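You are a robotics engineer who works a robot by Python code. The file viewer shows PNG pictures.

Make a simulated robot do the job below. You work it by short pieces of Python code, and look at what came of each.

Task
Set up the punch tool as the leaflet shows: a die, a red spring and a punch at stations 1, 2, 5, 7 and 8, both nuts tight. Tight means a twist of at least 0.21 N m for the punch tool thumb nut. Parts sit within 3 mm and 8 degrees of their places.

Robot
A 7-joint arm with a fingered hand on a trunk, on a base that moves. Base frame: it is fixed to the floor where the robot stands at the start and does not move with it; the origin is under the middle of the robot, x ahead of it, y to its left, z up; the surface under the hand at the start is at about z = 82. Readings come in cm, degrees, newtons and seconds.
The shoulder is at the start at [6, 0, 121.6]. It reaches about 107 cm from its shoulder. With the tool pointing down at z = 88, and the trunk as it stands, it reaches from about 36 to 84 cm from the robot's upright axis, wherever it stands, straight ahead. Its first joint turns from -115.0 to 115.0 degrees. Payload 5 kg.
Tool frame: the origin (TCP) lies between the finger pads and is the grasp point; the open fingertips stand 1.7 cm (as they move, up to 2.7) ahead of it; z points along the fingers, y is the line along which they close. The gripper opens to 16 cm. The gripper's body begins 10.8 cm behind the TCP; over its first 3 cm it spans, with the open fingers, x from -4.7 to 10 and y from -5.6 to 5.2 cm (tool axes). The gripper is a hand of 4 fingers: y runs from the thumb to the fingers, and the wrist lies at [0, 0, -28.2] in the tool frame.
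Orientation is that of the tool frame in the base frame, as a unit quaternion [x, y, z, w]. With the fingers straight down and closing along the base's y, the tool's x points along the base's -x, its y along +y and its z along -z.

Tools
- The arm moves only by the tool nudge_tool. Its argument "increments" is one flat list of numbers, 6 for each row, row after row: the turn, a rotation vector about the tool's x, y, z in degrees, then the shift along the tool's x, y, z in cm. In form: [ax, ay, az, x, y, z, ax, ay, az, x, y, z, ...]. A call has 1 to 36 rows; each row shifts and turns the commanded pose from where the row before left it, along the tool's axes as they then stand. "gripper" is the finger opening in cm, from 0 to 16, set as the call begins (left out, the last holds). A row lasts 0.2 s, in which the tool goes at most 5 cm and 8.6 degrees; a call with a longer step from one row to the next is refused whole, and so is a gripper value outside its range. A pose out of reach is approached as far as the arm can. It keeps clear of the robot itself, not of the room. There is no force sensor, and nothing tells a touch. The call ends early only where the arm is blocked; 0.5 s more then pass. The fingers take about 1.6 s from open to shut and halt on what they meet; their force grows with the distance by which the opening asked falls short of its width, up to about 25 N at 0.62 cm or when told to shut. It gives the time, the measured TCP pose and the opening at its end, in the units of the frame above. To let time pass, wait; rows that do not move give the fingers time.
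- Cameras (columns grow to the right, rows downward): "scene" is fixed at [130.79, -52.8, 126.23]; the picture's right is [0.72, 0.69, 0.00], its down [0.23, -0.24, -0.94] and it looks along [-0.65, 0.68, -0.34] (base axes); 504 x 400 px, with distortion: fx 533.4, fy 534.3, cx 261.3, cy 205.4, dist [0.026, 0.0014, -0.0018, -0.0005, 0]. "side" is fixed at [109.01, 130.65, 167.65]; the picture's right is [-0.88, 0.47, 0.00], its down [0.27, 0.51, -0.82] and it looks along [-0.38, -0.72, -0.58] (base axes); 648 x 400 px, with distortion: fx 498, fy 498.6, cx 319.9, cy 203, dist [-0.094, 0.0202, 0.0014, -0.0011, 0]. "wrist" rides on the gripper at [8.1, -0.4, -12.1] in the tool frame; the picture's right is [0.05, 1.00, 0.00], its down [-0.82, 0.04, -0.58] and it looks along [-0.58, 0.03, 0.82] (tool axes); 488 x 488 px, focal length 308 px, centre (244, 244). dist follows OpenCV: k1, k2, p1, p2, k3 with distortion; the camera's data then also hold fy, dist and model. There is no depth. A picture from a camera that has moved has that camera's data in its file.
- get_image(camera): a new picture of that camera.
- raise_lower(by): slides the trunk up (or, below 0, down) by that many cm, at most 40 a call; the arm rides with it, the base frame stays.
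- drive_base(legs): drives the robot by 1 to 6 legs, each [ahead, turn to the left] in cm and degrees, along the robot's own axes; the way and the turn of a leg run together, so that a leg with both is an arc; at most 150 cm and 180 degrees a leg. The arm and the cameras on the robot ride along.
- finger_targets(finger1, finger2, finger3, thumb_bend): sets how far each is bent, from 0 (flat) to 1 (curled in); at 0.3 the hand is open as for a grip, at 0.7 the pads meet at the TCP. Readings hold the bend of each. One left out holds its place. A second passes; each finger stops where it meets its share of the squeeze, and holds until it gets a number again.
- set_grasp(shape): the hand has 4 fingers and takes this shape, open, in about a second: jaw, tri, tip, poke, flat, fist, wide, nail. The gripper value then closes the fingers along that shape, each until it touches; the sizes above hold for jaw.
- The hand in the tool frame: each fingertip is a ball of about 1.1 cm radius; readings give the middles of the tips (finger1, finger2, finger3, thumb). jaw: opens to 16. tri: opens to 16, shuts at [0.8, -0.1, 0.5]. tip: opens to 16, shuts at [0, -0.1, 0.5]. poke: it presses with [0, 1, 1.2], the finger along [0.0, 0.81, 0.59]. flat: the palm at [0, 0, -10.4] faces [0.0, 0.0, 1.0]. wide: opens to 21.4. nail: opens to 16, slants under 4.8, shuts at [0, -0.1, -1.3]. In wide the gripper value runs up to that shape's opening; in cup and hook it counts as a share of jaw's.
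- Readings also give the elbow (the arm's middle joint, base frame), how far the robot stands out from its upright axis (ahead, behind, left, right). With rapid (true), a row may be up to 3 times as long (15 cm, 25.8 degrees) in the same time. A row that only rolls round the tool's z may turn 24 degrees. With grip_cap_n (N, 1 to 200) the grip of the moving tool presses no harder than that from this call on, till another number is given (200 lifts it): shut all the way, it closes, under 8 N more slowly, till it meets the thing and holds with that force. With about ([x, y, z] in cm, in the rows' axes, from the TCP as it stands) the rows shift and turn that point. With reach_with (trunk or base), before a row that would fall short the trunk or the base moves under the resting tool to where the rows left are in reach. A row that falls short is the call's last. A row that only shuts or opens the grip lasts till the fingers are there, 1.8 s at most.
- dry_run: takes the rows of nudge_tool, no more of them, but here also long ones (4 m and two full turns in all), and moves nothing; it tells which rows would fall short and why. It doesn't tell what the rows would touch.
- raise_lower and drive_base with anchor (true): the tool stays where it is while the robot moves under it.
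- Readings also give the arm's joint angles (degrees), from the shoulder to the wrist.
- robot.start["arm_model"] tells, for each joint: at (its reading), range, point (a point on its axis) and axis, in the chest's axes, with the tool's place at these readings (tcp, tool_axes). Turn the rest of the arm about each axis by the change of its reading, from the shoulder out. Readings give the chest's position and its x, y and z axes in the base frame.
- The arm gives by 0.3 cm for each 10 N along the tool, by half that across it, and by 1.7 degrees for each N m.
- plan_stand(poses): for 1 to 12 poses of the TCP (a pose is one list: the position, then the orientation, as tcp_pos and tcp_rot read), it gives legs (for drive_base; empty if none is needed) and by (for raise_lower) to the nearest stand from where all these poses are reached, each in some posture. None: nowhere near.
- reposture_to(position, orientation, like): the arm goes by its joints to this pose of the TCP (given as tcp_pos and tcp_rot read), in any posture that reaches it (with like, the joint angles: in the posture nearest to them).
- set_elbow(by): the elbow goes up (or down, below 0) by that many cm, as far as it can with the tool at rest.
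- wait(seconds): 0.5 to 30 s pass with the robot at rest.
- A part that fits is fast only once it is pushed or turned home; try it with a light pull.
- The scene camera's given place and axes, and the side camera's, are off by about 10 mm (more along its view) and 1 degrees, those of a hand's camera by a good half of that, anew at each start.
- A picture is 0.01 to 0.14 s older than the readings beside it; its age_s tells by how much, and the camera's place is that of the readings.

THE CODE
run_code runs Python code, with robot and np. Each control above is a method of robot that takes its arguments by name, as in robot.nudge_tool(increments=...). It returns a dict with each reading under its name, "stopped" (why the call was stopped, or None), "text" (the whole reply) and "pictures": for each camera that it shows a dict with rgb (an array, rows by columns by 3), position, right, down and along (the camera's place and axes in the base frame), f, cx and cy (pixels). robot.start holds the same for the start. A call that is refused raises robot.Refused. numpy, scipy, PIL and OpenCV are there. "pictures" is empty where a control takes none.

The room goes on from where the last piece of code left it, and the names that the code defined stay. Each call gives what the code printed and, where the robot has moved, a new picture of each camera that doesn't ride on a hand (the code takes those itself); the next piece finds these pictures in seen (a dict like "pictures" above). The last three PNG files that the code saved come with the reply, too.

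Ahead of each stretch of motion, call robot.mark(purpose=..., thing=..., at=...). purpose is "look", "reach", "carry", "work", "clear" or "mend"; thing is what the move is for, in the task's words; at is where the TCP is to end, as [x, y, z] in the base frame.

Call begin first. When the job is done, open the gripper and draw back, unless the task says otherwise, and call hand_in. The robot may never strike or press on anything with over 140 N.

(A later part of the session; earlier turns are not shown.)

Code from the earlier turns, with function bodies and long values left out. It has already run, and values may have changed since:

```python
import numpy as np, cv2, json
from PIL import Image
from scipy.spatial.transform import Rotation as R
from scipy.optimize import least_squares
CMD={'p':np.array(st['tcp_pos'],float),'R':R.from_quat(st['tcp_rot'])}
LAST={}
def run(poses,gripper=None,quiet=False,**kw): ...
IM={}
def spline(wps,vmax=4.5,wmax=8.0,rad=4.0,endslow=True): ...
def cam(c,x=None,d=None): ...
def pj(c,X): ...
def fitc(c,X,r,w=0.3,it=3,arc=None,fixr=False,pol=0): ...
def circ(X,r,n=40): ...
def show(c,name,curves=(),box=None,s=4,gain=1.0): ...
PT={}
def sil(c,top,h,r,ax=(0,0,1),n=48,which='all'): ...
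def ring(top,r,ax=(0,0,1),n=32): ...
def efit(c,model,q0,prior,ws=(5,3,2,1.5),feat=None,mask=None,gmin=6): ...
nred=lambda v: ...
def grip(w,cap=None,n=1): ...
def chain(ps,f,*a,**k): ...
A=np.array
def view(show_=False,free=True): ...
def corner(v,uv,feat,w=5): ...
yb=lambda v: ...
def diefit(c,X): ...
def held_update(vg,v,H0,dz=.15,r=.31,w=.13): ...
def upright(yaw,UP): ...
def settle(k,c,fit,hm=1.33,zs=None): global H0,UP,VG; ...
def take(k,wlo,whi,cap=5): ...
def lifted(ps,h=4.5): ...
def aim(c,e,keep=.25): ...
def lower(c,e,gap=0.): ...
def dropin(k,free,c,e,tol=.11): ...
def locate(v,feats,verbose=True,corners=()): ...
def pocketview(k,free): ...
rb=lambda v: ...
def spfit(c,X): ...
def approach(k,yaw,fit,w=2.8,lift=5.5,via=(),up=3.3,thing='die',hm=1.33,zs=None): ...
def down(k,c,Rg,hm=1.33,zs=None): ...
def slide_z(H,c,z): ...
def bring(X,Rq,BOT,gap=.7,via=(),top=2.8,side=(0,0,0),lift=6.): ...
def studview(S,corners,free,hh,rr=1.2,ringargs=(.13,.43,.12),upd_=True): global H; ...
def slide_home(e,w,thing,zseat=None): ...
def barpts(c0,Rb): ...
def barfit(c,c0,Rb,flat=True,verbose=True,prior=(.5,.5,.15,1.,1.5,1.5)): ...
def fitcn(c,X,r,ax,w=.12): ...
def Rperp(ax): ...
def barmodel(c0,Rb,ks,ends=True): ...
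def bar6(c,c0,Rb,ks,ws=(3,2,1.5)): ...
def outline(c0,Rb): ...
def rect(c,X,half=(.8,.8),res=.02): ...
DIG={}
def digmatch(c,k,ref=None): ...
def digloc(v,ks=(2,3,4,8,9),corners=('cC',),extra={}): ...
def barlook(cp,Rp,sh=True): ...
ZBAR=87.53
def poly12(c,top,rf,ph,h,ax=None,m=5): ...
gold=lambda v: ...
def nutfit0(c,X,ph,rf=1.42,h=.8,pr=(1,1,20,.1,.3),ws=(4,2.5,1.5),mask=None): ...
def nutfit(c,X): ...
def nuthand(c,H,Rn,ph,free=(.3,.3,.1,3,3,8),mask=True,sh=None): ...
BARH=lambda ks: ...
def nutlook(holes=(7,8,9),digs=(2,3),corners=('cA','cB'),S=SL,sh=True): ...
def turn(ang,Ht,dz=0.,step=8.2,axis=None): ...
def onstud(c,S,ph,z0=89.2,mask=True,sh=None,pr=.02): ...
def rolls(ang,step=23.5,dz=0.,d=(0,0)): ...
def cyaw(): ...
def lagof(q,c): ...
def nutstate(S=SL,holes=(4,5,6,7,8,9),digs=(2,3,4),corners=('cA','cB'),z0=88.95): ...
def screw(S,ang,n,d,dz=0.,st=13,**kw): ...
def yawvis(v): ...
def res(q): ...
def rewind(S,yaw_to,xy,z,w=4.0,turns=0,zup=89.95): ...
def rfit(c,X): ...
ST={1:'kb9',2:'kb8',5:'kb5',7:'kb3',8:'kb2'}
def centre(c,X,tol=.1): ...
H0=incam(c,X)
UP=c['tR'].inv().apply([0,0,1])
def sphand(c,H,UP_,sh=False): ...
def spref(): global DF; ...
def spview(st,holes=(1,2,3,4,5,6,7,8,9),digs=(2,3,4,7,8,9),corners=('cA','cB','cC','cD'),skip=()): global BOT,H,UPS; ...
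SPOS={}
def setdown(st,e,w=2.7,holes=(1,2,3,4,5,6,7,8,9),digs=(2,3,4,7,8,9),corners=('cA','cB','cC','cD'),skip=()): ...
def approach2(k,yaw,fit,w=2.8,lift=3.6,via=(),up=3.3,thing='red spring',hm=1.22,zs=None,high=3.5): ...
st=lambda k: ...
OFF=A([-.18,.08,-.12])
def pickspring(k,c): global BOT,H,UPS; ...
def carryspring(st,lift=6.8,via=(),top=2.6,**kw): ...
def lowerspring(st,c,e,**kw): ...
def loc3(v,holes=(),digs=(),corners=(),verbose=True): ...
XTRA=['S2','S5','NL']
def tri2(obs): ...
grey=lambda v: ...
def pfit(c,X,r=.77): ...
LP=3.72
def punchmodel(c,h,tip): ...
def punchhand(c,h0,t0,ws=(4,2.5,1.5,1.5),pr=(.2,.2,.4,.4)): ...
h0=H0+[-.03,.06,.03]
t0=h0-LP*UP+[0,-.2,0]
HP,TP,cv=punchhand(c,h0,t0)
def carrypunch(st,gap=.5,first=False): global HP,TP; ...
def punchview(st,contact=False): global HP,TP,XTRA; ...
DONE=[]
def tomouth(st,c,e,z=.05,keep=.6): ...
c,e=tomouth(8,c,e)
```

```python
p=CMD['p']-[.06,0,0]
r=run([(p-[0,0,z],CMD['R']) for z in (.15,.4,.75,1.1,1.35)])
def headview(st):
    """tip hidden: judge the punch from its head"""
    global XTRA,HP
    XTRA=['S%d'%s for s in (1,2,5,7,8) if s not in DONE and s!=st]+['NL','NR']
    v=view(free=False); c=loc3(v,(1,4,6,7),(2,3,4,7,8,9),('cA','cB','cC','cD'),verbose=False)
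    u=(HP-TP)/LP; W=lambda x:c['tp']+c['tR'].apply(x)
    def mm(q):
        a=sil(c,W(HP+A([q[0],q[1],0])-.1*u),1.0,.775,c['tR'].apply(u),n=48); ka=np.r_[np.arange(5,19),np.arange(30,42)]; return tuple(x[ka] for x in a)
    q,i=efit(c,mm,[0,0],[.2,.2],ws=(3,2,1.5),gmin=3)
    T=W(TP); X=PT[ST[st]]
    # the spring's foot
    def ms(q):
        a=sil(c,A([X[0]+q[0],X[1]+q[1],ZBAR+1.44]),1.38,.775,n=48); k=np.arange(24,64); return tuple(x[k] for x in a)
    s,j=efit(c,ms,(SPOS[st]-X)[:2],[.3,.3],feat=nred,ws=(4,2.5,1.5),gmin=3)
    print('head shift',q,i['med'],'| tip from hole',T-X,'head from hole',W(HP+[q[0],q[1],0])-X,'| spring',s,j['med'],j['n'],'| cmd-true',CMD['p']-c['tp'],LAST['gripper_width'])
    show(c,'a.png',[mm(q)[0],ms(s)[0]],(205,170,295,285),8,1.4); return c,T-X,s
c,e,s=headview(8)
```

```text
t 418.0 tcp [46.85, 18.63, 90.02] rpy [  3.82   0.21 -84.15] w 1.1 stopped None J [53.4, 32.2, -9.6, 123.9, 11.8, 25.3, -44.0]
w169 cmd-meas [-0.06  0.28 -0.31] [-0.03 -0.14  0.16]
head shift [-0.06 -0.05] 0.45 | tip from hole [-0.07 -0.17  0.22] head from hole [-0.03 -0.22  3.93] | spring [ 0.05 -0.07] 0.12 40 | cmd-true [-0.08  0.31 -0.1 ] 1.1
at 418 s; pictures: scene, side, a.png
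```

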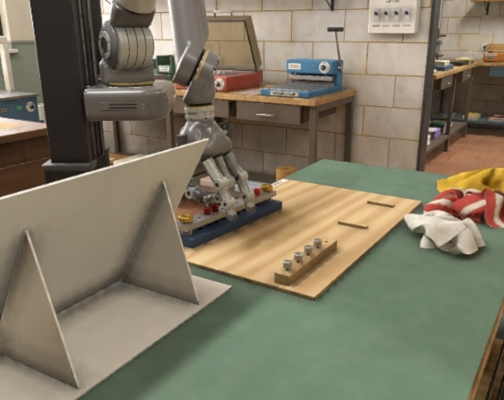

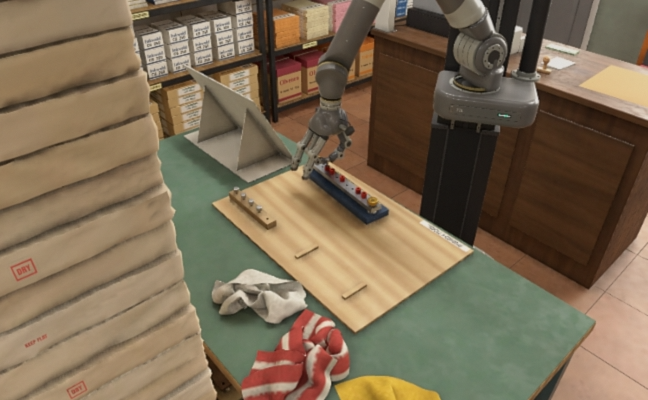

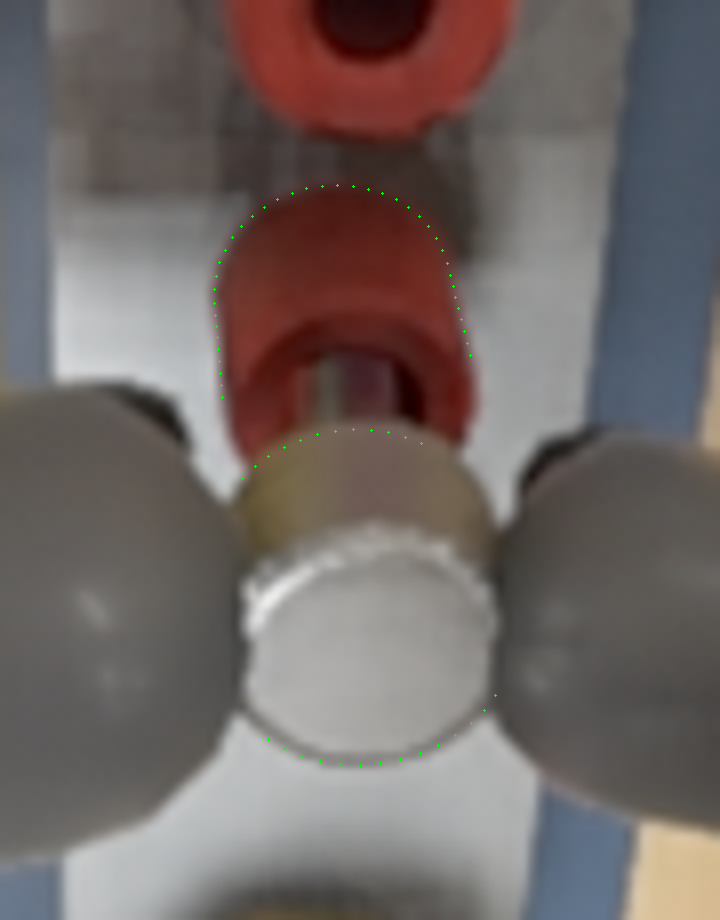

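```python
p=CMD['p']+[.02,.2,0]
r=run([(p-[0,0,z],CMD['R']) for z in (.0,.1,.25,.45,.65)])
c,e,s=headview(8)
```

```text
t 419.2 tcp [47.15, 18.75, 89.64] rpy [  3.82   0.21 -84.15] w 1.17 stopped None J [53.3, 32.8, -9.3, 123.7, 12.2, 24.7, -43.7]
w170 cmd-meas [-0.27  0.25 -0.42] [-0.1  -0.07  0.11]
head shift [-0.09 -0.08] 0.41 | tip from hole [ 0.06  0.16 -0.09] head from hole [0.07 0.07 3.63] | spring [0.14 0.14] 0.13 40 | cmd-true [-0.19  0.19 -0.44] 1.17
at 419 s; pictures: scene, side, a.png
```

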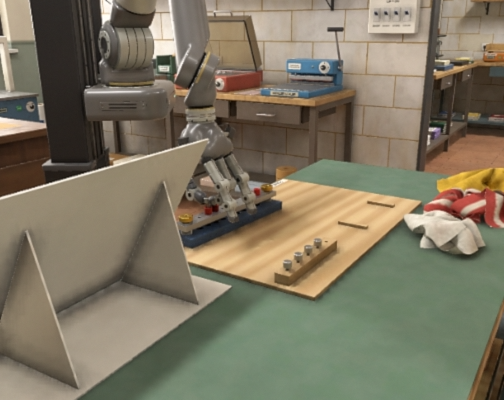

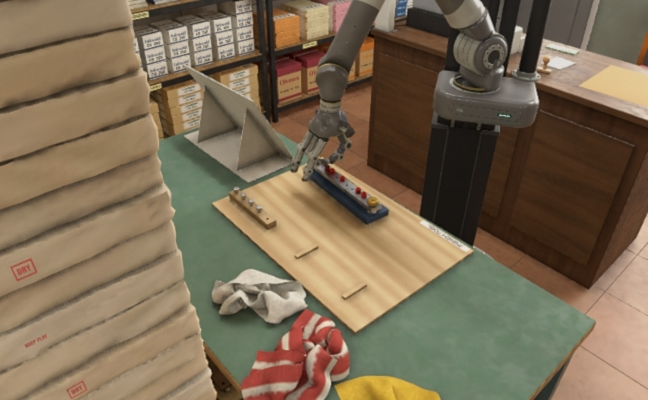

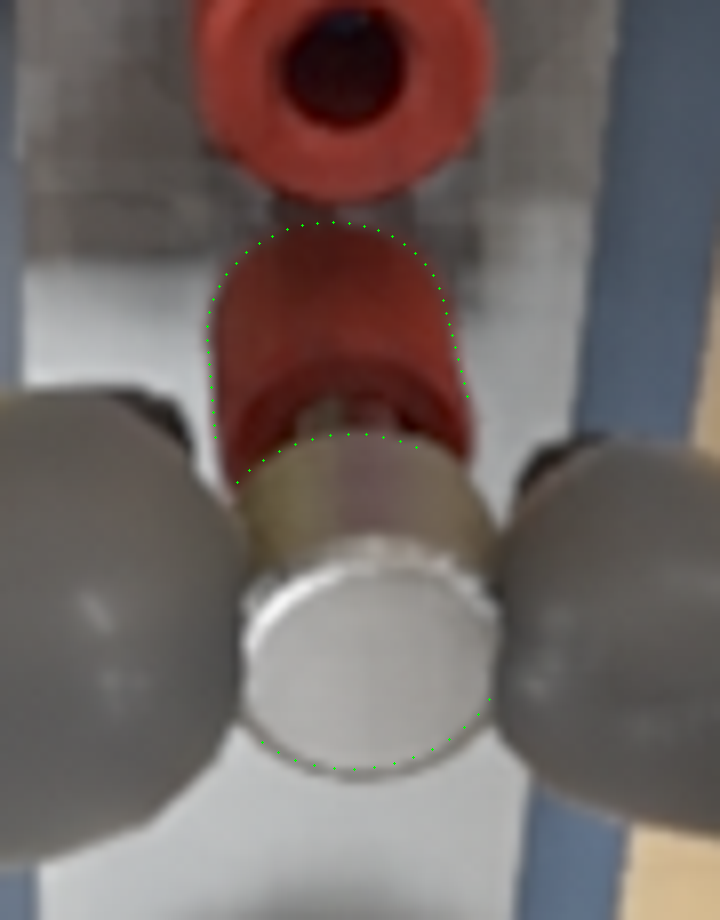

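```python
robot.mark(purpose='mend',thing='punch',at=[float(x) for x in CMD['p']+[-.1,-.13,.4]])
p=CMD['p']
r=run([(p+[0,0,.3],CMD['R']),(p+[-.04,-.05,.42],CMD['R']),(p+[-.09,-.11,.42],CMD['R'])])
c,e,s=headview(8)
```

```text
t 419.8 tcp [46.85, 18.78, 89.94] rpy [  3.91   0.29 -84.15] w 1.13 stopped None J [53.3, 32.3, -9.4, 124.1, 12.0, 24.9, -43.8]
w171 cmd-meas [-0.17  0.13 -0.16] [-0.07 -0.08  0.12]
head shift [-0.04 -0.05] 0.71 | tip from hole [-0.16  0.06  0.14] head from hole [-0.12  0.03  3.86] | spring [0.09 0.11] 0.24 40 | cmd-true [-0.06  0.17 -0.25] 1.13
at 420 s; pictures: scene, side, a.png
```

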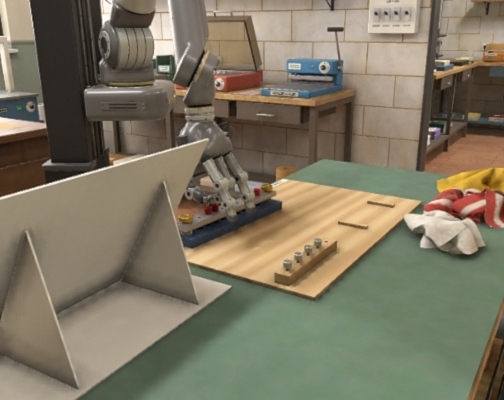

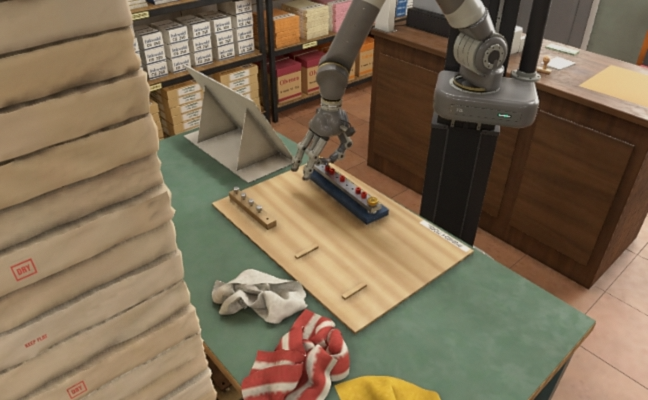

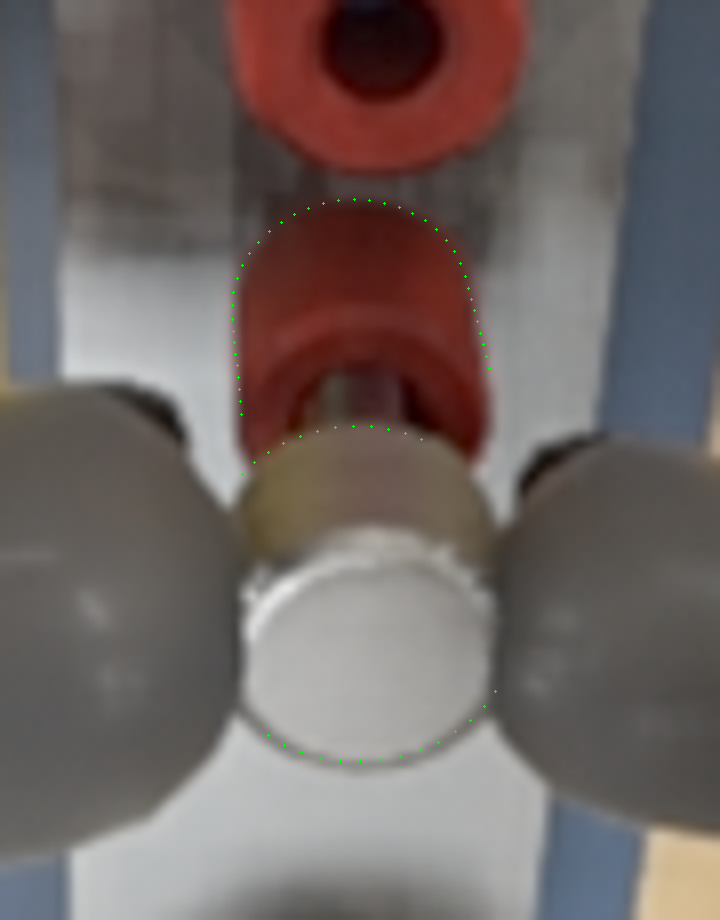

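```python
p=CMD['p']
r=run([(p+[.02,-.01,.2],CMD['R']),(p+[.06,-.05,.2],CMD['R'])])
c,e,s=headview(8)
def shank(c,st,z=None):
    """the shank's sideways place where it enters the spring"""
    pass
```

```text
t 420.6 tcp [46.85, 18.89, 90.04] rpy [  3.82   0.21 -84.15] w 1.13 stopped None J [53.1, 32.2, -9.6, 124.0, 11.9, 25.2, -43.7]
w172 cmd-meas [-0.2  0.1 -0.2] [-0.14 -0.11  0.11]
head shift [-0.11 -0.04] 0.25 | tip from hole [-0.06  0.07  0.2 ] head from hole [-0.01 -0.02  3.91] | spring [0.05 0.08] 0.11 40 | cmd-true [-0.09  0.12 -0.11] 1.13
at 421 s; pictures: scene, side, a.png
```

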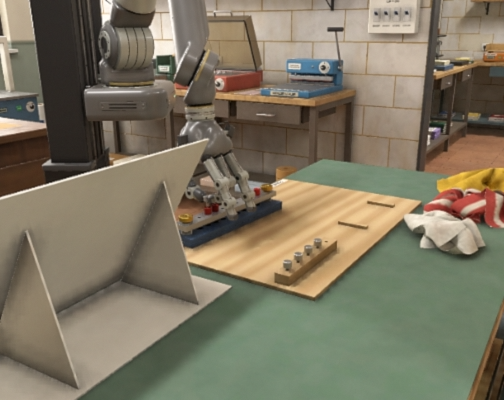

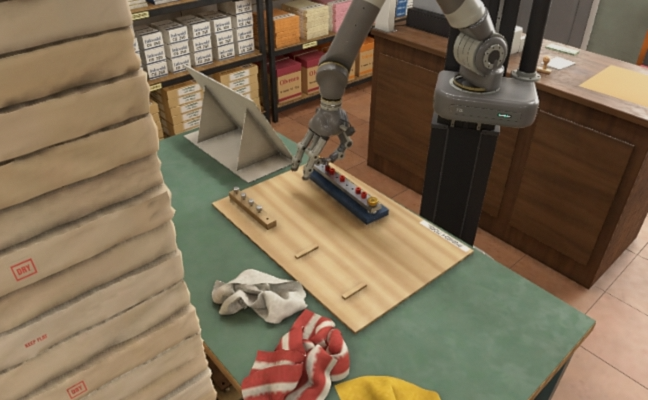

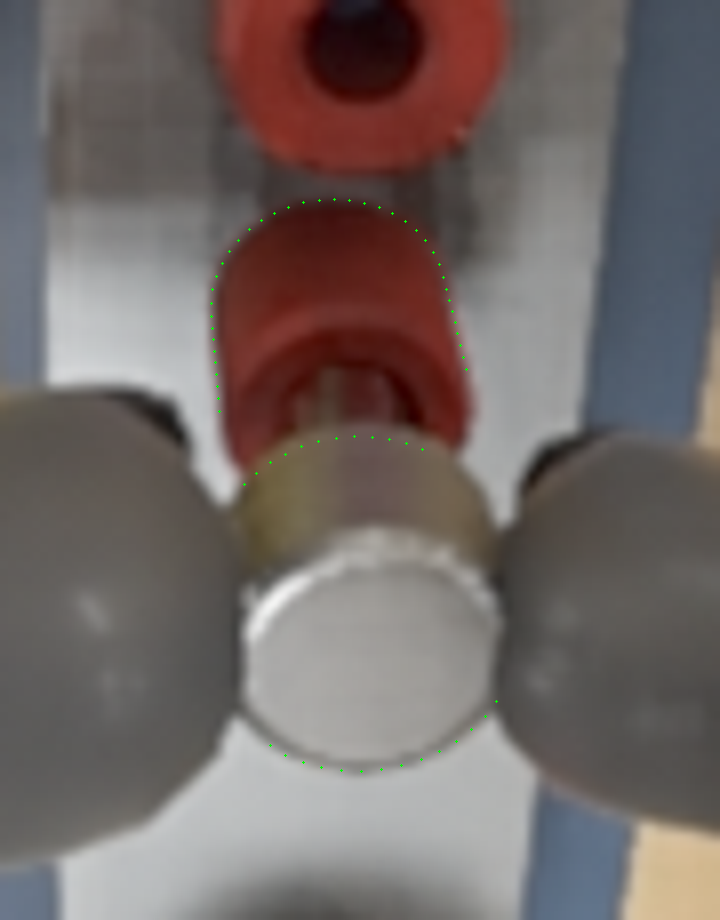

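```python
robot.mark(purpose='carry',thing='punch',at=[float(x) for x in CMD['p']-[0,0,1.0]])
p=CMD['p']+[-.01,0,0]
r=run([(p-[0,0,z],CMD['R']) for z in (.1,.2,.32,.45)])
c,e,s=headview(8)
```

```text
t 421.6 tcp [47.05, 18.79, 89.74] rpy [  3.82   0.21 -84.15] w 1.2 stopped None J [53.4, 32.8, -9.3, 123.8, 12.2, 24.7, -43.7]
w173 cmd-meas [-0.25  0.16 -0.22] [-0.17 -0.07  0.14]
head shift [-0.06 -0.01] 0.14 | tip from hole [ 0.01  0.03 -0.18] head from hole [ 0.09 -0.02  3.54] | spring [0.04 0.1 ] 0.12 39 | cmd-true [-0.18  0.16 -0.18] 1.2
at 422 s; pictures: scene, side, a.png
```

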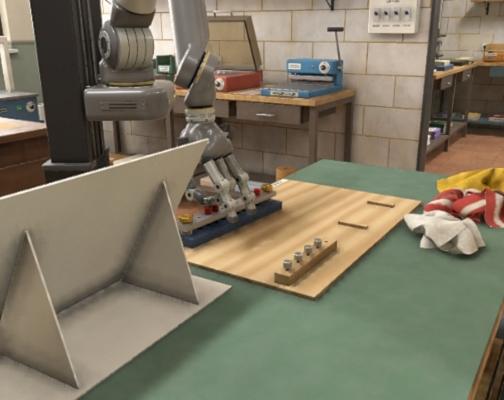

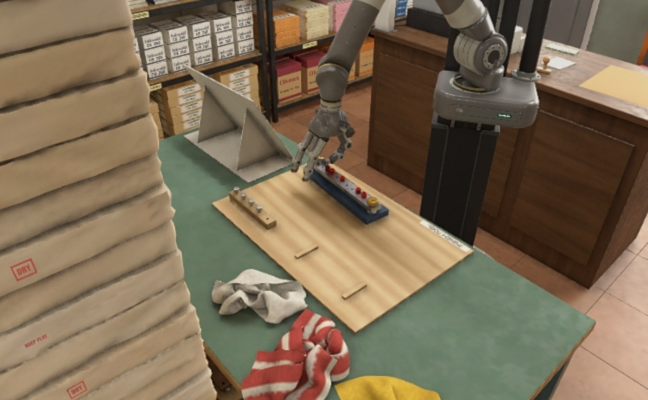

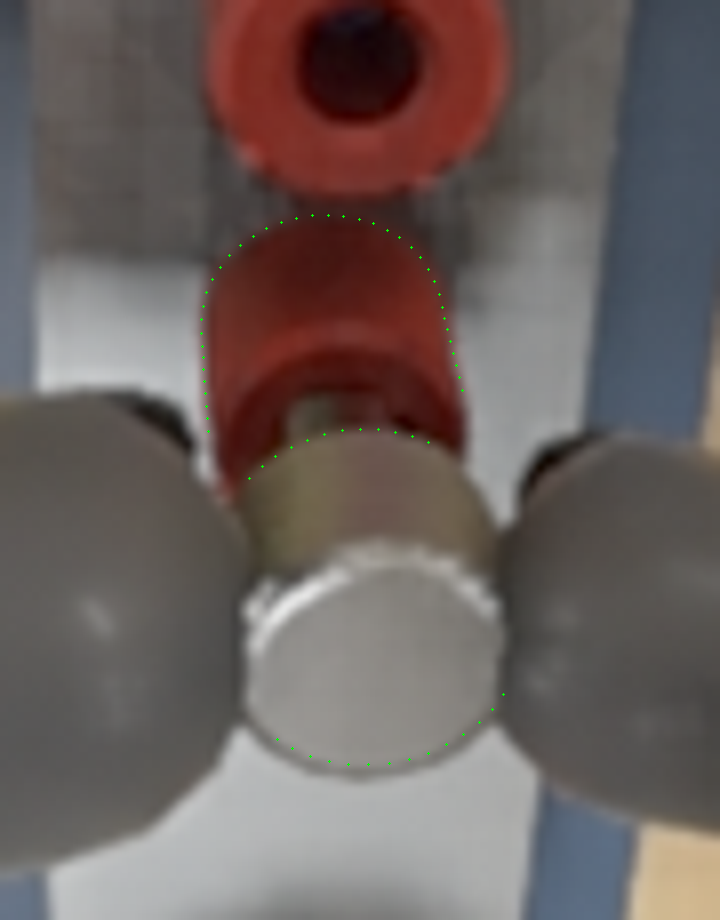

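```python
import time; t0=time.time()
views=['w%d'%k for k in list(range(117,121))+list(range(130,136))+[140,141,142,145,146,147,150,151,152,155,156,157,160,161,162,167,168,169,170,171,172,173,108,110,112,114,81,82,83]]
placed={8:142,7:147,5:152,2:157,1:162}
OB=[]
for vv in views:
    k_=int(vv[1:]); c=cam(vv); inn=lambda X,m:(lambda uv:m<uv[0]<488-m and m<uv[1]<488-m)(pj(c,X)[0]) and (X-c['position'])@c['along']>2
    cover=[ST[s] for s,kk in placed.items() if k_>=kk-3]
    for i in range(1,10):
        k='kb%d'%i
        if k in cover or not inn(PT[k],14) or np.linalg.norm(PT[k]-c['position'])>22: continue
        Y,rr,md,inl=fitc(c,PT[k],.325,.2,pol=1)
        if inl>.8 and abs(rr-.325)<.03 and np.linalg.norm(Y-PT[k])<.15: OB.append((vv,k,pj(c,Y)[0],.25))
    for s,kk in placed.items():
        k='S%d'%s
        if k_<kk or (s==8 and k_>166) or not inn(PT[k],14) or np.linalg.norm(PT[k]-c['position'])>21: continue
        Y,rr,md,inl=fitc(c,PT[k],.35,.16,pol=1)
        if inl>.8 and abs(rr-.35)<.03: OB.append((vv,k,pj(c,Y)[0],.35))
    for k in (2,3,4,7,8,9):
        if not inn(DIG[k],30) or np.linalg.norm(DIG[k]-c['position'])>23: continue
        X,sc=digmatch(c,k)
        if sc>.9: OB.append((vv,'g%d'%k,pj(c,X)[0],.4))
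    for k in ('NL','NR'):
        if (k=='NR' and k_<136) or (k=='NL' and k_<114) or not inn(PT[k],45) or np.linalg.norm(PT[k]-c['position'])>22: continue
        X=PT[k]; q,i=efit(c,lambda q:poly12(c,A([q[0],q[1],X[2]]),1.45,q[2],.81),[X[0],X[1],4. if k=='NL' else 1.3],[.5,.5,1],ws=(5,3,1.5),gmin=5)
        if i['n']>45 and i['med']<.4: OB.append((vv,k,pj(c,[q[0],q[1],X[2]])[0],.4))
    for k in ('cA','cB','cC','cD'):
        if inn(PT[k],10) and np.linalg.norm(PT[k]-c['position'])<26:
            uv=pj(c,PT[k])[0]; u2=corner(vv,uv,yb,6)
            if np.linalg.norm(u2-uv)<2: OB.append((vv,k,u2,.7))
from collections import Counter
print(len(OB),Counter(o[1] for o in OB),time.time()-t0)
```

```text
260 Counter({'g8': 20, 'cC': 20, 'cD': 18, 'kb4': 16, 'kb1': 15, 'g9': 15, 'kb6': 14, 'NR': 13, 'kb7': 12, 'S7': 11, 'kb2': 10, 'kb8': 10, 'kb9': 10, 'cA': 10, 'cB': 10, 'kb3': 9, 'S5': 9, 'kb5': 6, 'S8': 6, 'g2': 6, 'NL': 6, 'g3': 5, 'S2': 4, 'g4': 3, 'S1': 1, 'g7': 1}) 21.480878591537476
at 422 s; pictures: none, as the robot has not moved
```

```python
from scipy.sparse import lil_matrix
VS=sorted({o[0] for o in OB}); FK=sorted({o[1] for o in OB if not o[1].startswith('kb')}); PT0={k:PT[k].copy() for k in PT}
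base={vv:cam(vv,d=np.zeros(6)) for vv in VS}
def camd(b,d):
    Rd=R.from_rotvec(d[3:],degrees=True).as_matrix(); return dict(position=b['tp']+d[:3]+Rd@(b['position']-b['tp']),right=Rd@b['right'],down=Rd@b['down'],along=Rd@b['along'],f=b['f'],cx=b['cx'],cy=b['cy'])
def unpack(x):
    P={k:PT0[k]+x[1+3*j:4+3*j] for j,k in enumerate(FK)}
    for i in range(1,10): P['kb%d'%i]=PT0['kb5']+(PT0['kb%d'%i]-PT0['kb5'])*(1+x[0]/100)
    return P,x[1+3*len(FK):].reshape(-1,6)
byv={vv:[o for o in OB if o[0]==vv] for vv in VS}
def resf(x):
    P,D=unpack(x); out=[]
    for vv,d in zip(VS,D):
        os_=byv[vv]; uv=pj(camd(base[vv],d),A([P[o[1]] for o in os_])); out.append(((uv-A([o[2] for o in os_]))/A([o[3] for o in os_])[:,None]).ravel())
    out.append((D/A([.12,.12,.12,.1,.1,.1])).ravel()); out.append(x[1:1+3*len(FK)]/.15); out.append([x[0]/.3]); return np.concatenate(out)
x0=np.r_[0,np.zeros(3*len(FK)),np.concatenate([IM[vv]['d'] for vv in VS])]
s=least_squares(resf,x0,loss='soft_l1',max_nfev=25); P,D=unpack(s.x); print('scale',s.x[0],'rms',np.sqrt(np.mean(s.fun[:2*len(OB)]**2)),np.median(np.abs(s.fun[:2*len(OB)])))
for k in FK: print(k,P[k]-PT0[k], (P[k]-P[ST[int(k[1])]]) if k[0]=='S' else '')
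print(D.mean(0))
```

```text
scale 0.1516116315328948 rms 0.44669226526553724 0.2523290402860425
NL [0.01 0.05 0.01] 
NR [ 0.01 -0.02  0.02] 
S1 [-0.01  0.02 -0.02] [-0.06  0.12  1.42]
S2 [-0.02  0.06  0.07] [-0.05  0.06  1.51]
S5 [-0.03  0.09  0.09] [-0.08  0.07  1.53]
S7 [-0.03  0.1   0.1 ] [0.01 0.07 1.54]
S8 [-0.03  0.08  0.11] [-0.06  0.    1.55]
cA [-0.03  0.09 -0.09] 
cB [ 0.03  0.09 -0.06] 
cC [-0.03  0.02 -0.04] 
cD [-0.   -0.   -0.06] 
g2 [-0.01  0.07 -0.02] 
g3 [ 0.01  0.09 -0.  ] 
g4 [ 0.01  0.08 -0.03] 
g7 [-0.01  0.08 -0.02] 
g8 [ 0.    0.05 -0.  ] 
g9 [-0.    0.07  0.01] 
[-0.02  0.02 -0.03  0.    0.   -0.05]
at 422 s; pictures: none, as the robot has not moved
```

```python
for k in P: PT[k]=P[k].copy()
for vv,d in zip(VS,D): IM[vv]['d']=d.copy()
PT['S1']=PT0['S1']+A([-.03,.09,.1])
# digit templates stay where they were cut; keep their measured place separately
def loc3(v,holes=(),digs=(),corners=(),verbose=True):
    for it in range(2):
        c=cam(v); obs={}; wt={}
        inn=lambda X,m:(lambda uv:m<uv[0]<488-m and m<uv[1]<488-m)(pj(c,X)[0]) and (X-c['position'])@c['along']>2
        for i in holes:
            k='kb%d'%i
            if not inn(PT[k],14): continue
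            Y,rr,md,inl=fitc(c,PT[k],.325,.2,pol=1)
            if inl>.7 and abs(rr-.325)<.04: obs[k]=pj(c,Y)[0]; wt[k]=.25
        for k in XTRA:
            if not inn(PT[k],45 if k[0]=='N' else 14): continue
            if k[0]=='S':
                Y,rr,md,inl=fitc(c,PT[k],.35,.16,pol=1)
                if inl>.8 and abs(rr-.35)<.03: obs[k]=pj(c,Y)[0]; wt[k]=.4
            else:
                X=PT[k]; q,i=efit(c,lambda q:poly12(c,A([q[0],q[1],X[2]]),1.45,q[2],.81),[X[0],X[1],4. if k=='NL' else 1.3],[.5,.5,1],ws=(5,3,1.5),gmin=5)
                if i['n']>45 and i['med']<.5: obs[k]=pj(c,[q[0],q[1],X[2]])[0]; wt[k]=.4
        for k in digs:
            if not inn(DIG[k],30): continue
            X,sc=digmatch(c,k)
            if sc>.88: obs['g%d'%k]=pj(c,X)[0]; wt['g%d'%k]=.4
        for k in corners:
            if inn(PT[k],10):
                uv=pj(c,PT[k])[0]; u2=corner(v,uv,yb,6)
                if np.linalg.norm(u2-uv)<3: obs[k]=u2; wt[k]=.8
        if not obs: print('no features'); return c
        X=A([PT[k] for k in obs]); U=A([obs[k] for k in obs]); W=A([wt[k] for k in obs])[:,None]
        s=least_squares(lambda d:np.r_[((pj(cam(v,d=d),X)-U)/W).ravel(),(d-A([-.02,.02,-.03,0,0,-.04]))/A([.12,.12,.12,.1,.1,.1])],np.zeros(6),loss='soft_l1'); IM[v]['d']=s.x
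    if verbose: print('loc',dict(zip(obs,np.round(s.fun[:-6].reshape(-1,2)*W,1).tolist())),s.x[:3])
    return cam(v)
def footfit(c,st,q0=(0,0),h=1.6):
    X=PT[ST[st]]
    def ms(q):
        a=sil(c,A([X[0]+q[0],X[1]+q[1],ZBAR+h-.06]),h-.1,.78,n=48); k=np.arange(24,64); return tuple(x[k] for x in a)
    s,j=efit(c,ms,q0,[.3,.3],feat=nred,ws=(4,2.5,1.5),gmin=3); return s,j,ms(s)[0]
for vv in ('w142','w145','w146','w147','w167','w168','w169','w170','w171','w172','w173'):
    c=cam(vv); s8,j,_=footfit(c,8); s7,j7,_=footfit(c,7)
    print(vv,'foot8',s8,j['med'],'foot7',s7,j7['med'],'tcp-hole',c['tp']-PT[ST[8]],'cmd-true',IM[vv]['cmd'][0]-c['tp'])
print([PT['S%d'%k]-PT[ST[k]] for k in (8,7)])
i1=show(cam('w167'),None,[circ(PT['kb5'],.325,24),circ(PT['S5'],.35,12)],(230,3,283,56),12,1.4);i2=show(cam('w167'),None,[circ(PT['kb3'],.325,24)],(225,125,278,178),12,1.6)
Image.fromarray(np.hstack([i1,i2])).save('a.png')
```

```text
w142 foot8 [-0.04 -0.06] 0.12 foot7 [0. 0.] 9 tcp-hole [0.26 0.12 0.12] cmd-true [-0.17  0.13 -0.16]
w145 foot8 [-0.01 -0.24] 0.37 foot7 [ 0.19 -0.58] 0.23 tcp-hole [0.07 2.52 0.84] cmd-true [-0.21  0.21 -0.21]
w146 foot8 [-0.04 -0.1 ] 0.12 foot7 [ 0.04 -0.05] 0.14 tcp-hole [0.02 2.73 0.27] cmd-true [-0.23  0.13 -0.2 ]
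w147 foot8 [-0.04 -0.11] 0.12 foot7 [ 0.03 -0.01] 0.11 tcp-hole [0.03 2.73 0.  ] cmd-true [-0.28  0.12 -0.06]
w167 foot8 [-0.04 -0.06] 0.12 foot7 [0.02 0.03] 0.13 tcp-hole [ 0.03 -0.01  4.37] cmd-true [ 0.05  0.19 -0.17]
w168 foot8 [-0.04 -0.06] 0.13 foot7 [0.02 0.03] 0.13 tcp-hole [0.37 0.12 3.96] cmd-true [-0.15  0.17 -0.17]
w169 foot8 [ 0.05 -0.03] 0.12 foot7 [0.02 0.03] 0.15 tcp-hole [0.21 0.06 2.63] cmd-true [-0.06  0.22 -0.19]
w170 foot8 [0.15 0.14] 0.12 foot7 [0.02 0.02] 0.14 tcp-hole [0.36 0.3  2.23] cmd-true [-0.18  0.19 -0.44]
w171 foot8 [0.09 0.12] 0.25 foot7 [0.02 0.03] 0.13 tcp-hole [0.15 0.21 2.46] cmd-true [-0.06  0.16 -0.25]
w172 foot8 [0.05 0.12] 0.12 foot7 [0.02 0.03] 0.18 tcp-hole [0.23 0.29 2.6 ] cmd-true [-0.08  0.04 -0.18]
w173 foot8 [0.03 0.14] 0.13 foot7 [0.02 0.02] 0.25 tcp-hole [0.29 0.25 2.23] cmd-true [-0.15  0.07 -0.27]
[array([-0.06,  0.  ,  1.55]), array([0.01, 0.07, 1.54])]
at 422 s; pictures: a.png
```

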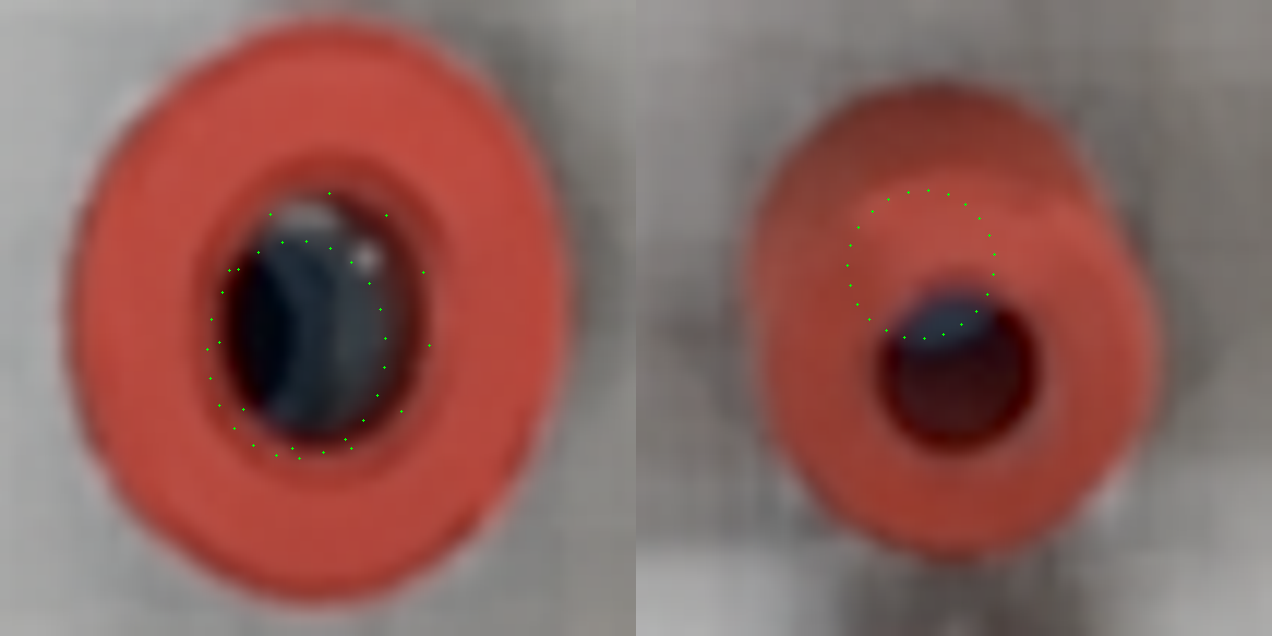

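```python
c,e,s=headview(8); print(footfit(c,8)[:2])
```

```text
w174 cmd-meas [-0.25  0.16 -0.22] [-0.17 -0.07  0.14]
head shift [-0.16 -0.03] 0.48 | tip from hole [-0.02  0.13 -0.09] head from hole [ 0.05 -0.02  3.62] | spring [0.02 0.16] 0.22 39 | cmd-true [-0.15  0.07 -0.27] 1.2
(array([0.03, 0.14]), {'med': 0.16, 'n': 39, 'of': 40, 'sd': array([0.  , 0.01])})
at 422 s; pictures: a.png
```

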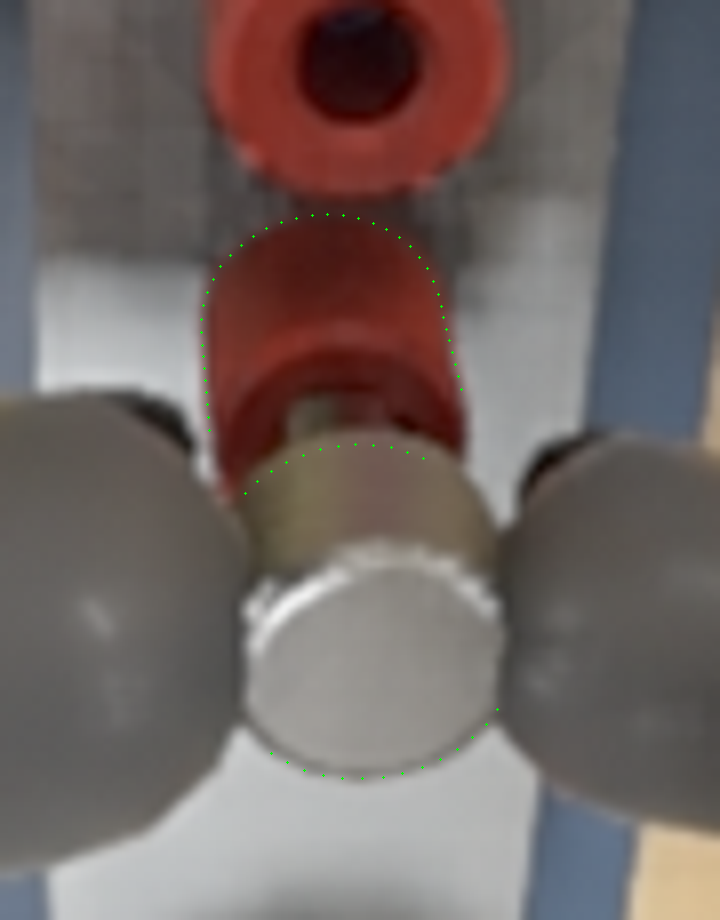

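```python
for st in (1,2,5,7,8): SPOS[st]=A([PT['S%d'%st][0],PT['S%d'%st][1],89.13])
robot.mark(purpose='mend',thing='punch',at=[46.95,18.62,88.9])
p=CMD['p'].copy()
run([(p+[0,0,.25],CMD['R']),(p+[0,-.03,.42],CMD['R']),(p+[-.01,-.14,.42],CMD['R'])])
c,e,s=headview(8); print(footfit(c,8)[:2], c['tp']-PT[ST[8]])
```

```text
t 422.5 tcp [46.86, 18.73, 90.0] rpy [  3.82   0.21 -84.15] w 1.15 stopped None J [53.3, 32.3, -9.5, 123.9, 11.8, 25.2, -43.8]
w175 cmd-meas [-0.17  0.   -0.17] [-0.19 -0.06  0.12]
head shift [-0.12 -0.05] 0.39 | tip from hole [-0.07  0.04  0.28] head from hole [-0.03 -0.08  4.  ] | spring [-0.02  0.12] 0.15 39 | cmd-true [-0.1   0.03 -0.22] 1.15
(array([-0.01,  0.11]), {'med': 0.11, 'n': 39, 'of': 40, 'sd': array([0.  , 0.01])}) [0.23 0.16 2.6 ]
at 423 s; pictures: scene, side, a.png
```

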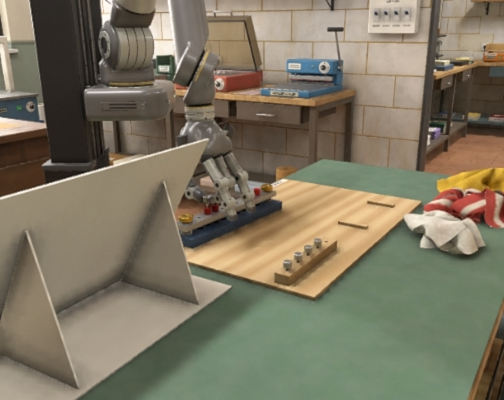

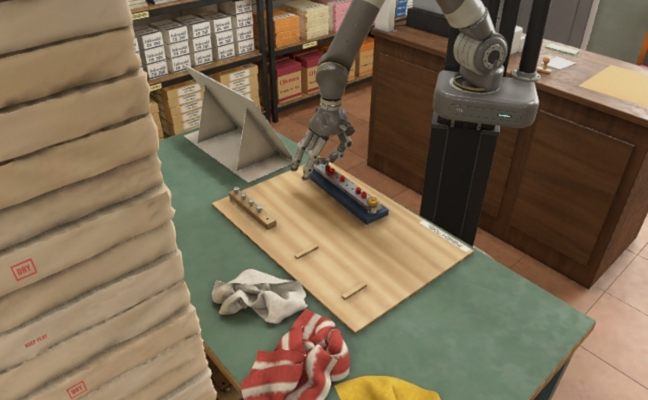

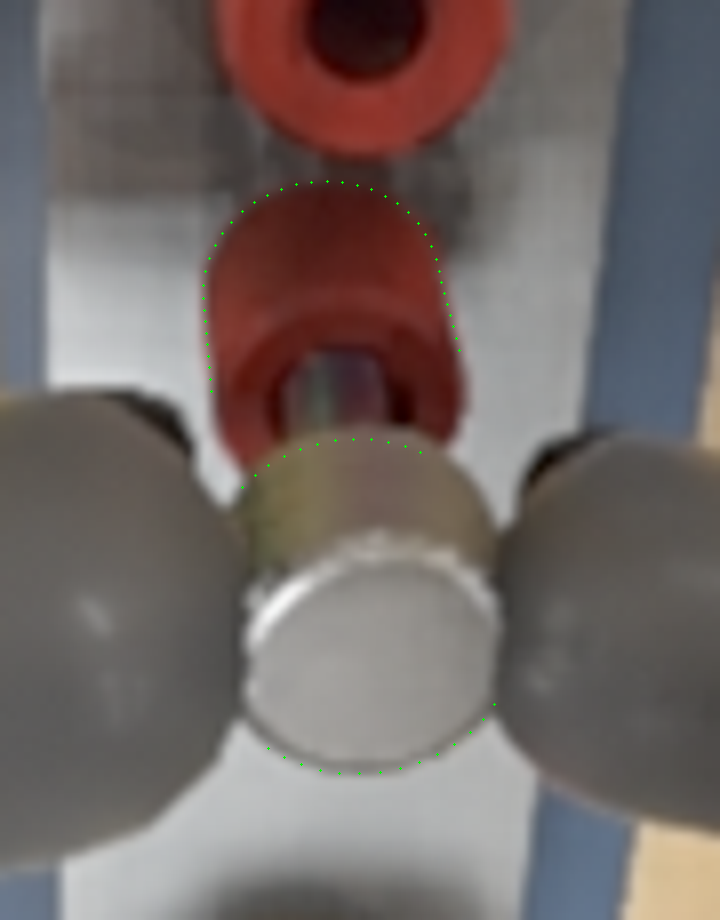

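```python
p=CMD['p'].copy()
run([(p+[.01,-.08,-.08],CMD['R'])]*1)
c,e,s=headview(8); print(footfit(c,8)[:2], c['tp']-PT[ST[8]])
```

```text
t 423.2 tcp [46.9, 18.57, 89.98] rpy [  3.82   0.21 -84.15] w 1.15 stopped None J [53.5, 32.4, -9.4, 124.0, 11.9, 25.0, -43.9]
w176 cmd-meas [ 0.09  0.03 -0.18] [-0.09 -0.06  0.21]
head shift [-0.12 -0.05] 0.4 | tip from hole [-0.11 -0.04  0.13] head from hole [-0.07 -0.15  3.85] | spring [-0.06  0.05] 0.14 40 | cmd-true [-0.05  0.02 -0.16] 1.15
(array([-0.05,  0.03]), {'med': 0.13, 'n': 40, 'of': 40, 'sd': array([0.  , 0.01])}) [0.19 0.08 2.46]
at 423 s; pictures: scene, side, a.png
```

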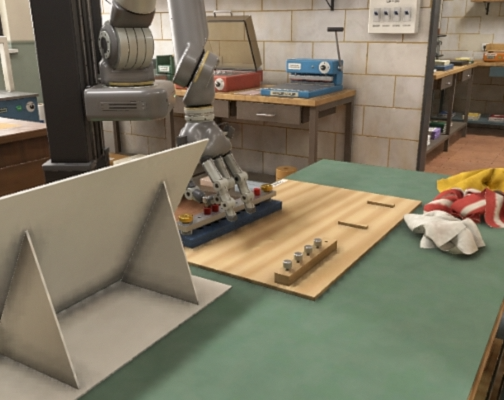

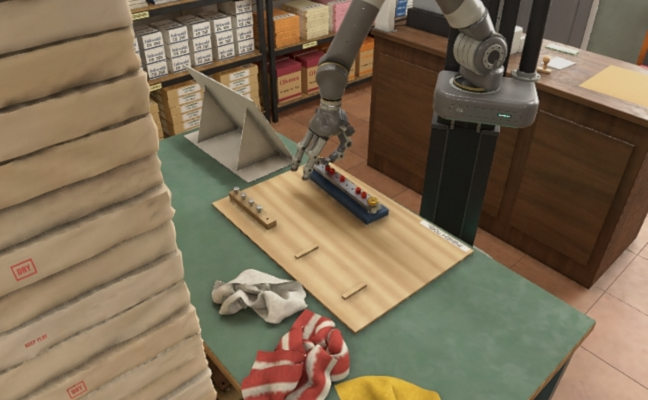

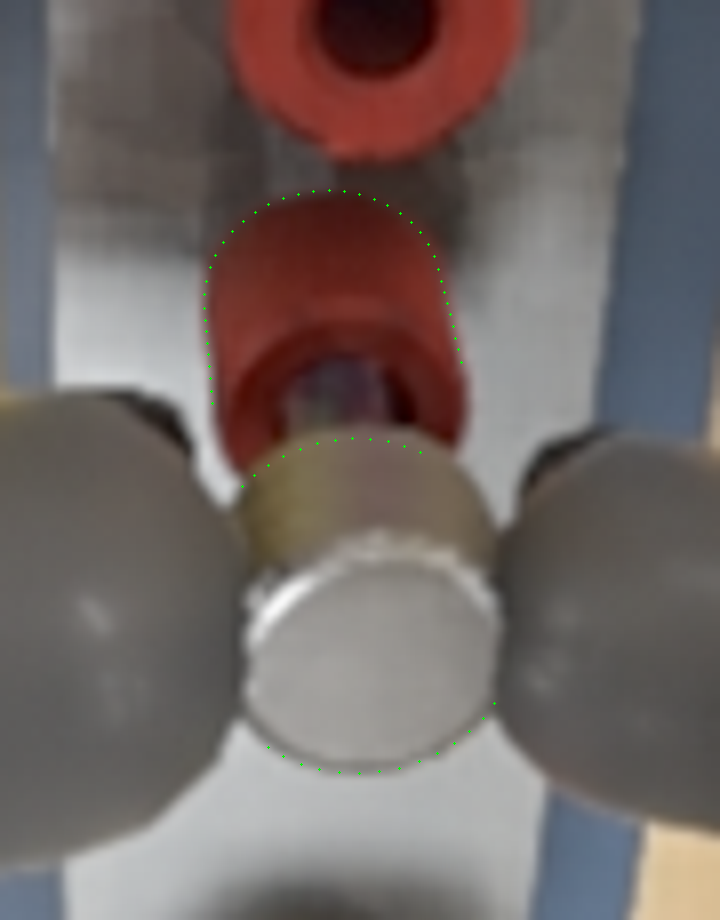

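```python
p=CMD['p'].copy()
robot.mark(purpose='carry',thing='punch',at=[47.0,18.6,88.9])
run([(p+[.07,0,0],CMD['R']),(p+[.07,0,-.15],CMD['R']),(p+[.07,0,-.32],CMD['R']),(p+[.07,0,-.5],CMD['R'])])
c,e,s=headview(8); print(footfit(c,8)[:2], c['tp']-PT[ST[8]])
```

```text
t 424.4 tcp [47.07, 18.41, 89.42] rpy [  3.82   0.21 -84.15] w 1.15 stopped None J [53.8, 33.1, -9.2, 123.5, 12.2, 24.7, -44.0]
w177 cmd-meas [-0.23  0.25 -0.19] [-0.05 -0.05  0.19]
head shift [-0.11 -0.05] 0.45 | tip from hole [ 0.05 -0.17 -0.26] head from hole [ 0.09 -0.26  3.46] | spring [ 0.07 -0.07] 0.25 40 | cmd-true [-0.15  0.14 -0.26] 1.15
(array([ 0.08, -0.08]), {'med': 0.11, 'n': 40, 'of': 40, 'sd': array([0.  , 0.01])}) [ 0.36 -0.04  2.06]
at 424 s; pictures: scene, side, a.png
```

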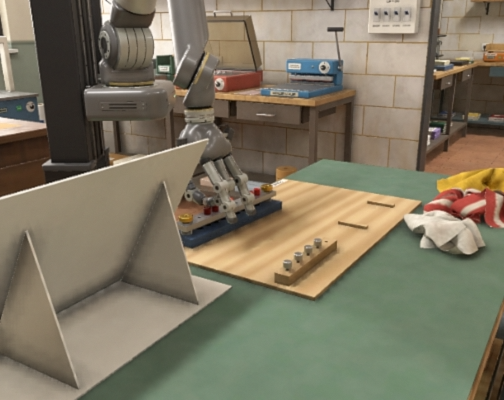

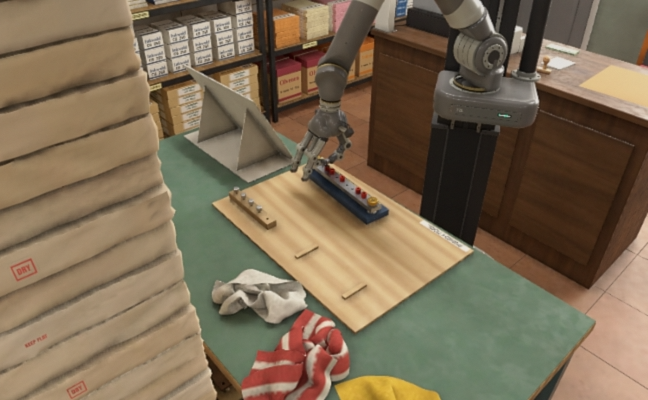

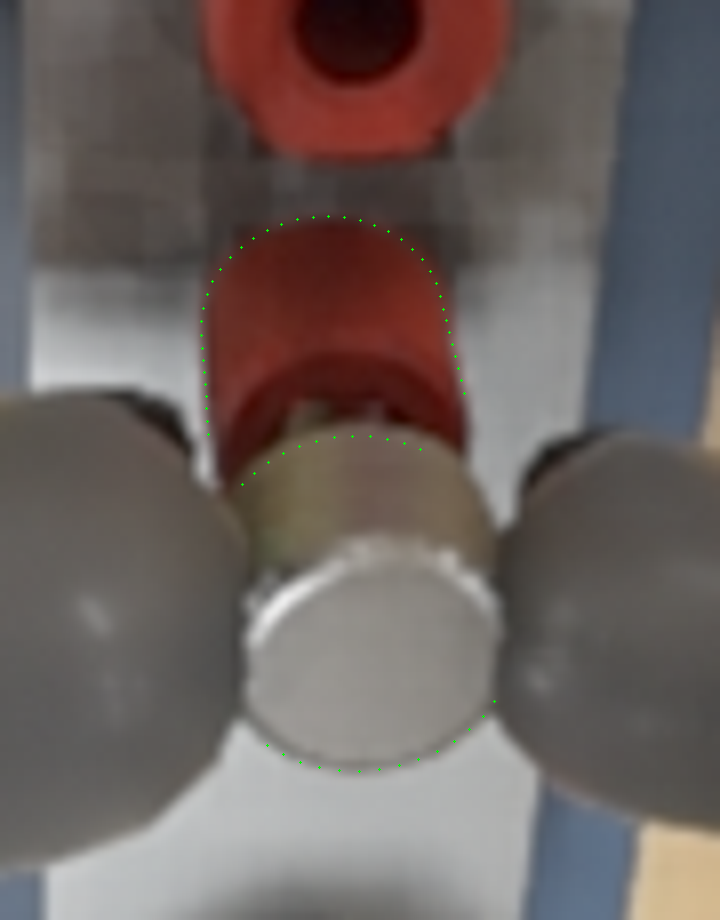

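```python
p=CMD['p'].copy()
run([(p+[-.06,.08,-.1],CMD['R']),(p+[-.08,.12,-.25],CMD['R']),(p+[-.08,.12,-.42],CMD['R'])])
c,e,s=headview(8); print(footfit(c,8)[:2], c['tp']-PT[ST[8]])
```

```text
t 425.3 tcp [46.94, 18.7, 89.17] rpy [  3.82   0.21 -84.15] w 1.15 stopped None J [53.9, 33.6, -8.8, 123.8, 12.6, 23.8, -43.9]
w178 cmd-meas [-0.16  0.13 -0.36] [-0.09 -0.1   0.14]
head shift [-0.12 -0.05] 0.62 | tip from hole [-0.09  0.   -0.71] head from hole [-0.05 -0.11  3.  ] | spring [ 0.01 -0.04] 0.13 40 | cmd-true [-0.09  0.1  -0.23] 1.15
(array([ 0.01, -0.06]), {'med': 0.13, 'n': 40, 'of': 40, 'sd': array([0.  , 0.01])}) [0.22 0.13 1.61]
at 425 s; pictures: scene, side, a.png
```

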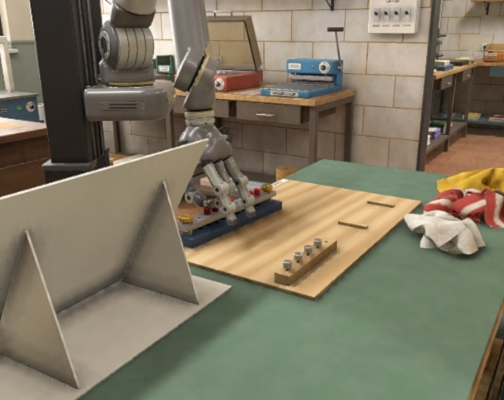

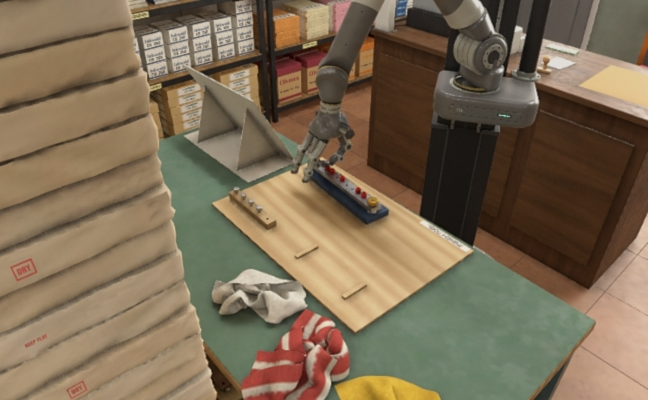

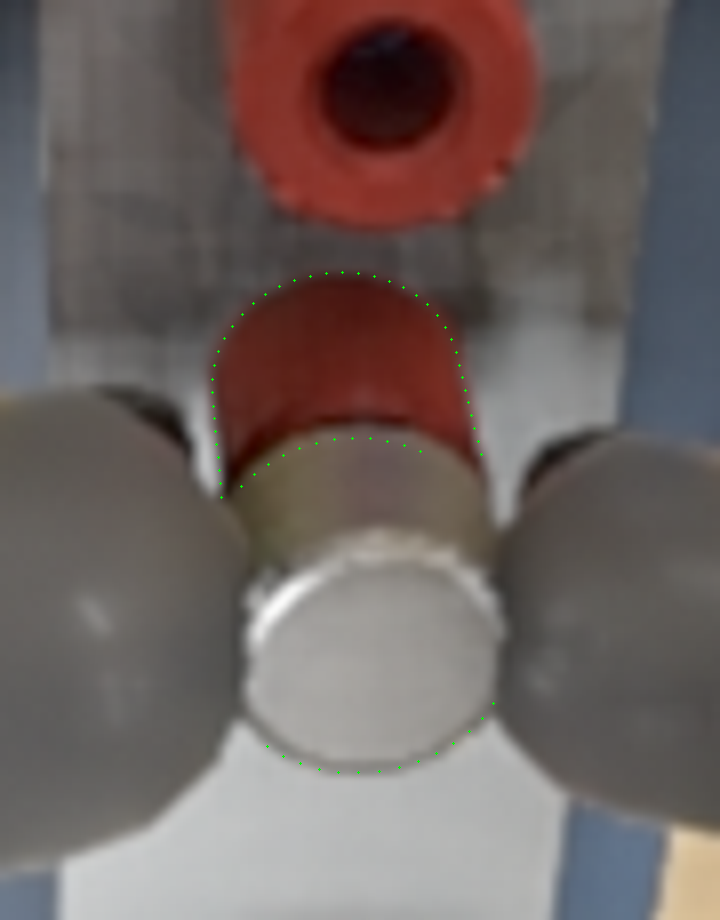

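```python
robot.mark(purpose='clear',thing='punch',at=[47.0,18.6,93.0])
r=grip(2.8,n=2)
XTRA=['S1','S2','S5','S7','NL','NR']
v=view(); c=loc3(v,(1,4,6,7),(2,3,4,7,8,9),('cA','cB','cC','cD'),verbose=False)
X=PT[ST[8]]
print(footfit(c,8)[:2], c['tp']-X)
def headz(c,st,z0=2.7):
    X=PT[ST[st]]
    q,i=efit(c,lambda q:ring(A([X[0]+q[0],X[1],ZBAR+q[1]-.1]),.77,n=40),[0,z0],[.2,.5],feat=grey,ws=(6,4,2,1.5),gmin=3)
    return q,i,ring(A([X[0]+q[0],X[1],ZBAR+q[1]-.1]),.77,n=40)[0]
q,i,cv=headz(c,8); print(q,i)
show(c,'a.png',[cv],(195,160,305,285),8,1.4)
```

```text
t 427.0 tcp [46.94, 18.7, 89.2] rpy [  3.82   0.21 -84.15] w 2.8 stopped None J [54.0, 33.5, -8.8, 123.8, 12.6, 23.8, -43.9]
w179 cmd-meas [-0.16  0.12 -0.38] [-0.1  -0.07  0.14]
(array([ 0.01, -0.07]), {'med': 0.13, 'n': 40, 'of': 40, 'sd': array([0.  , 0.01])}) [0.22 0.13 1.62]
[-0.03  2.72] {'med': 0.11, 'n': 9, 'of': 40, 'sd': array([0.01, 0.02])}
at 427 s; pictures: scene, side, a.png
```

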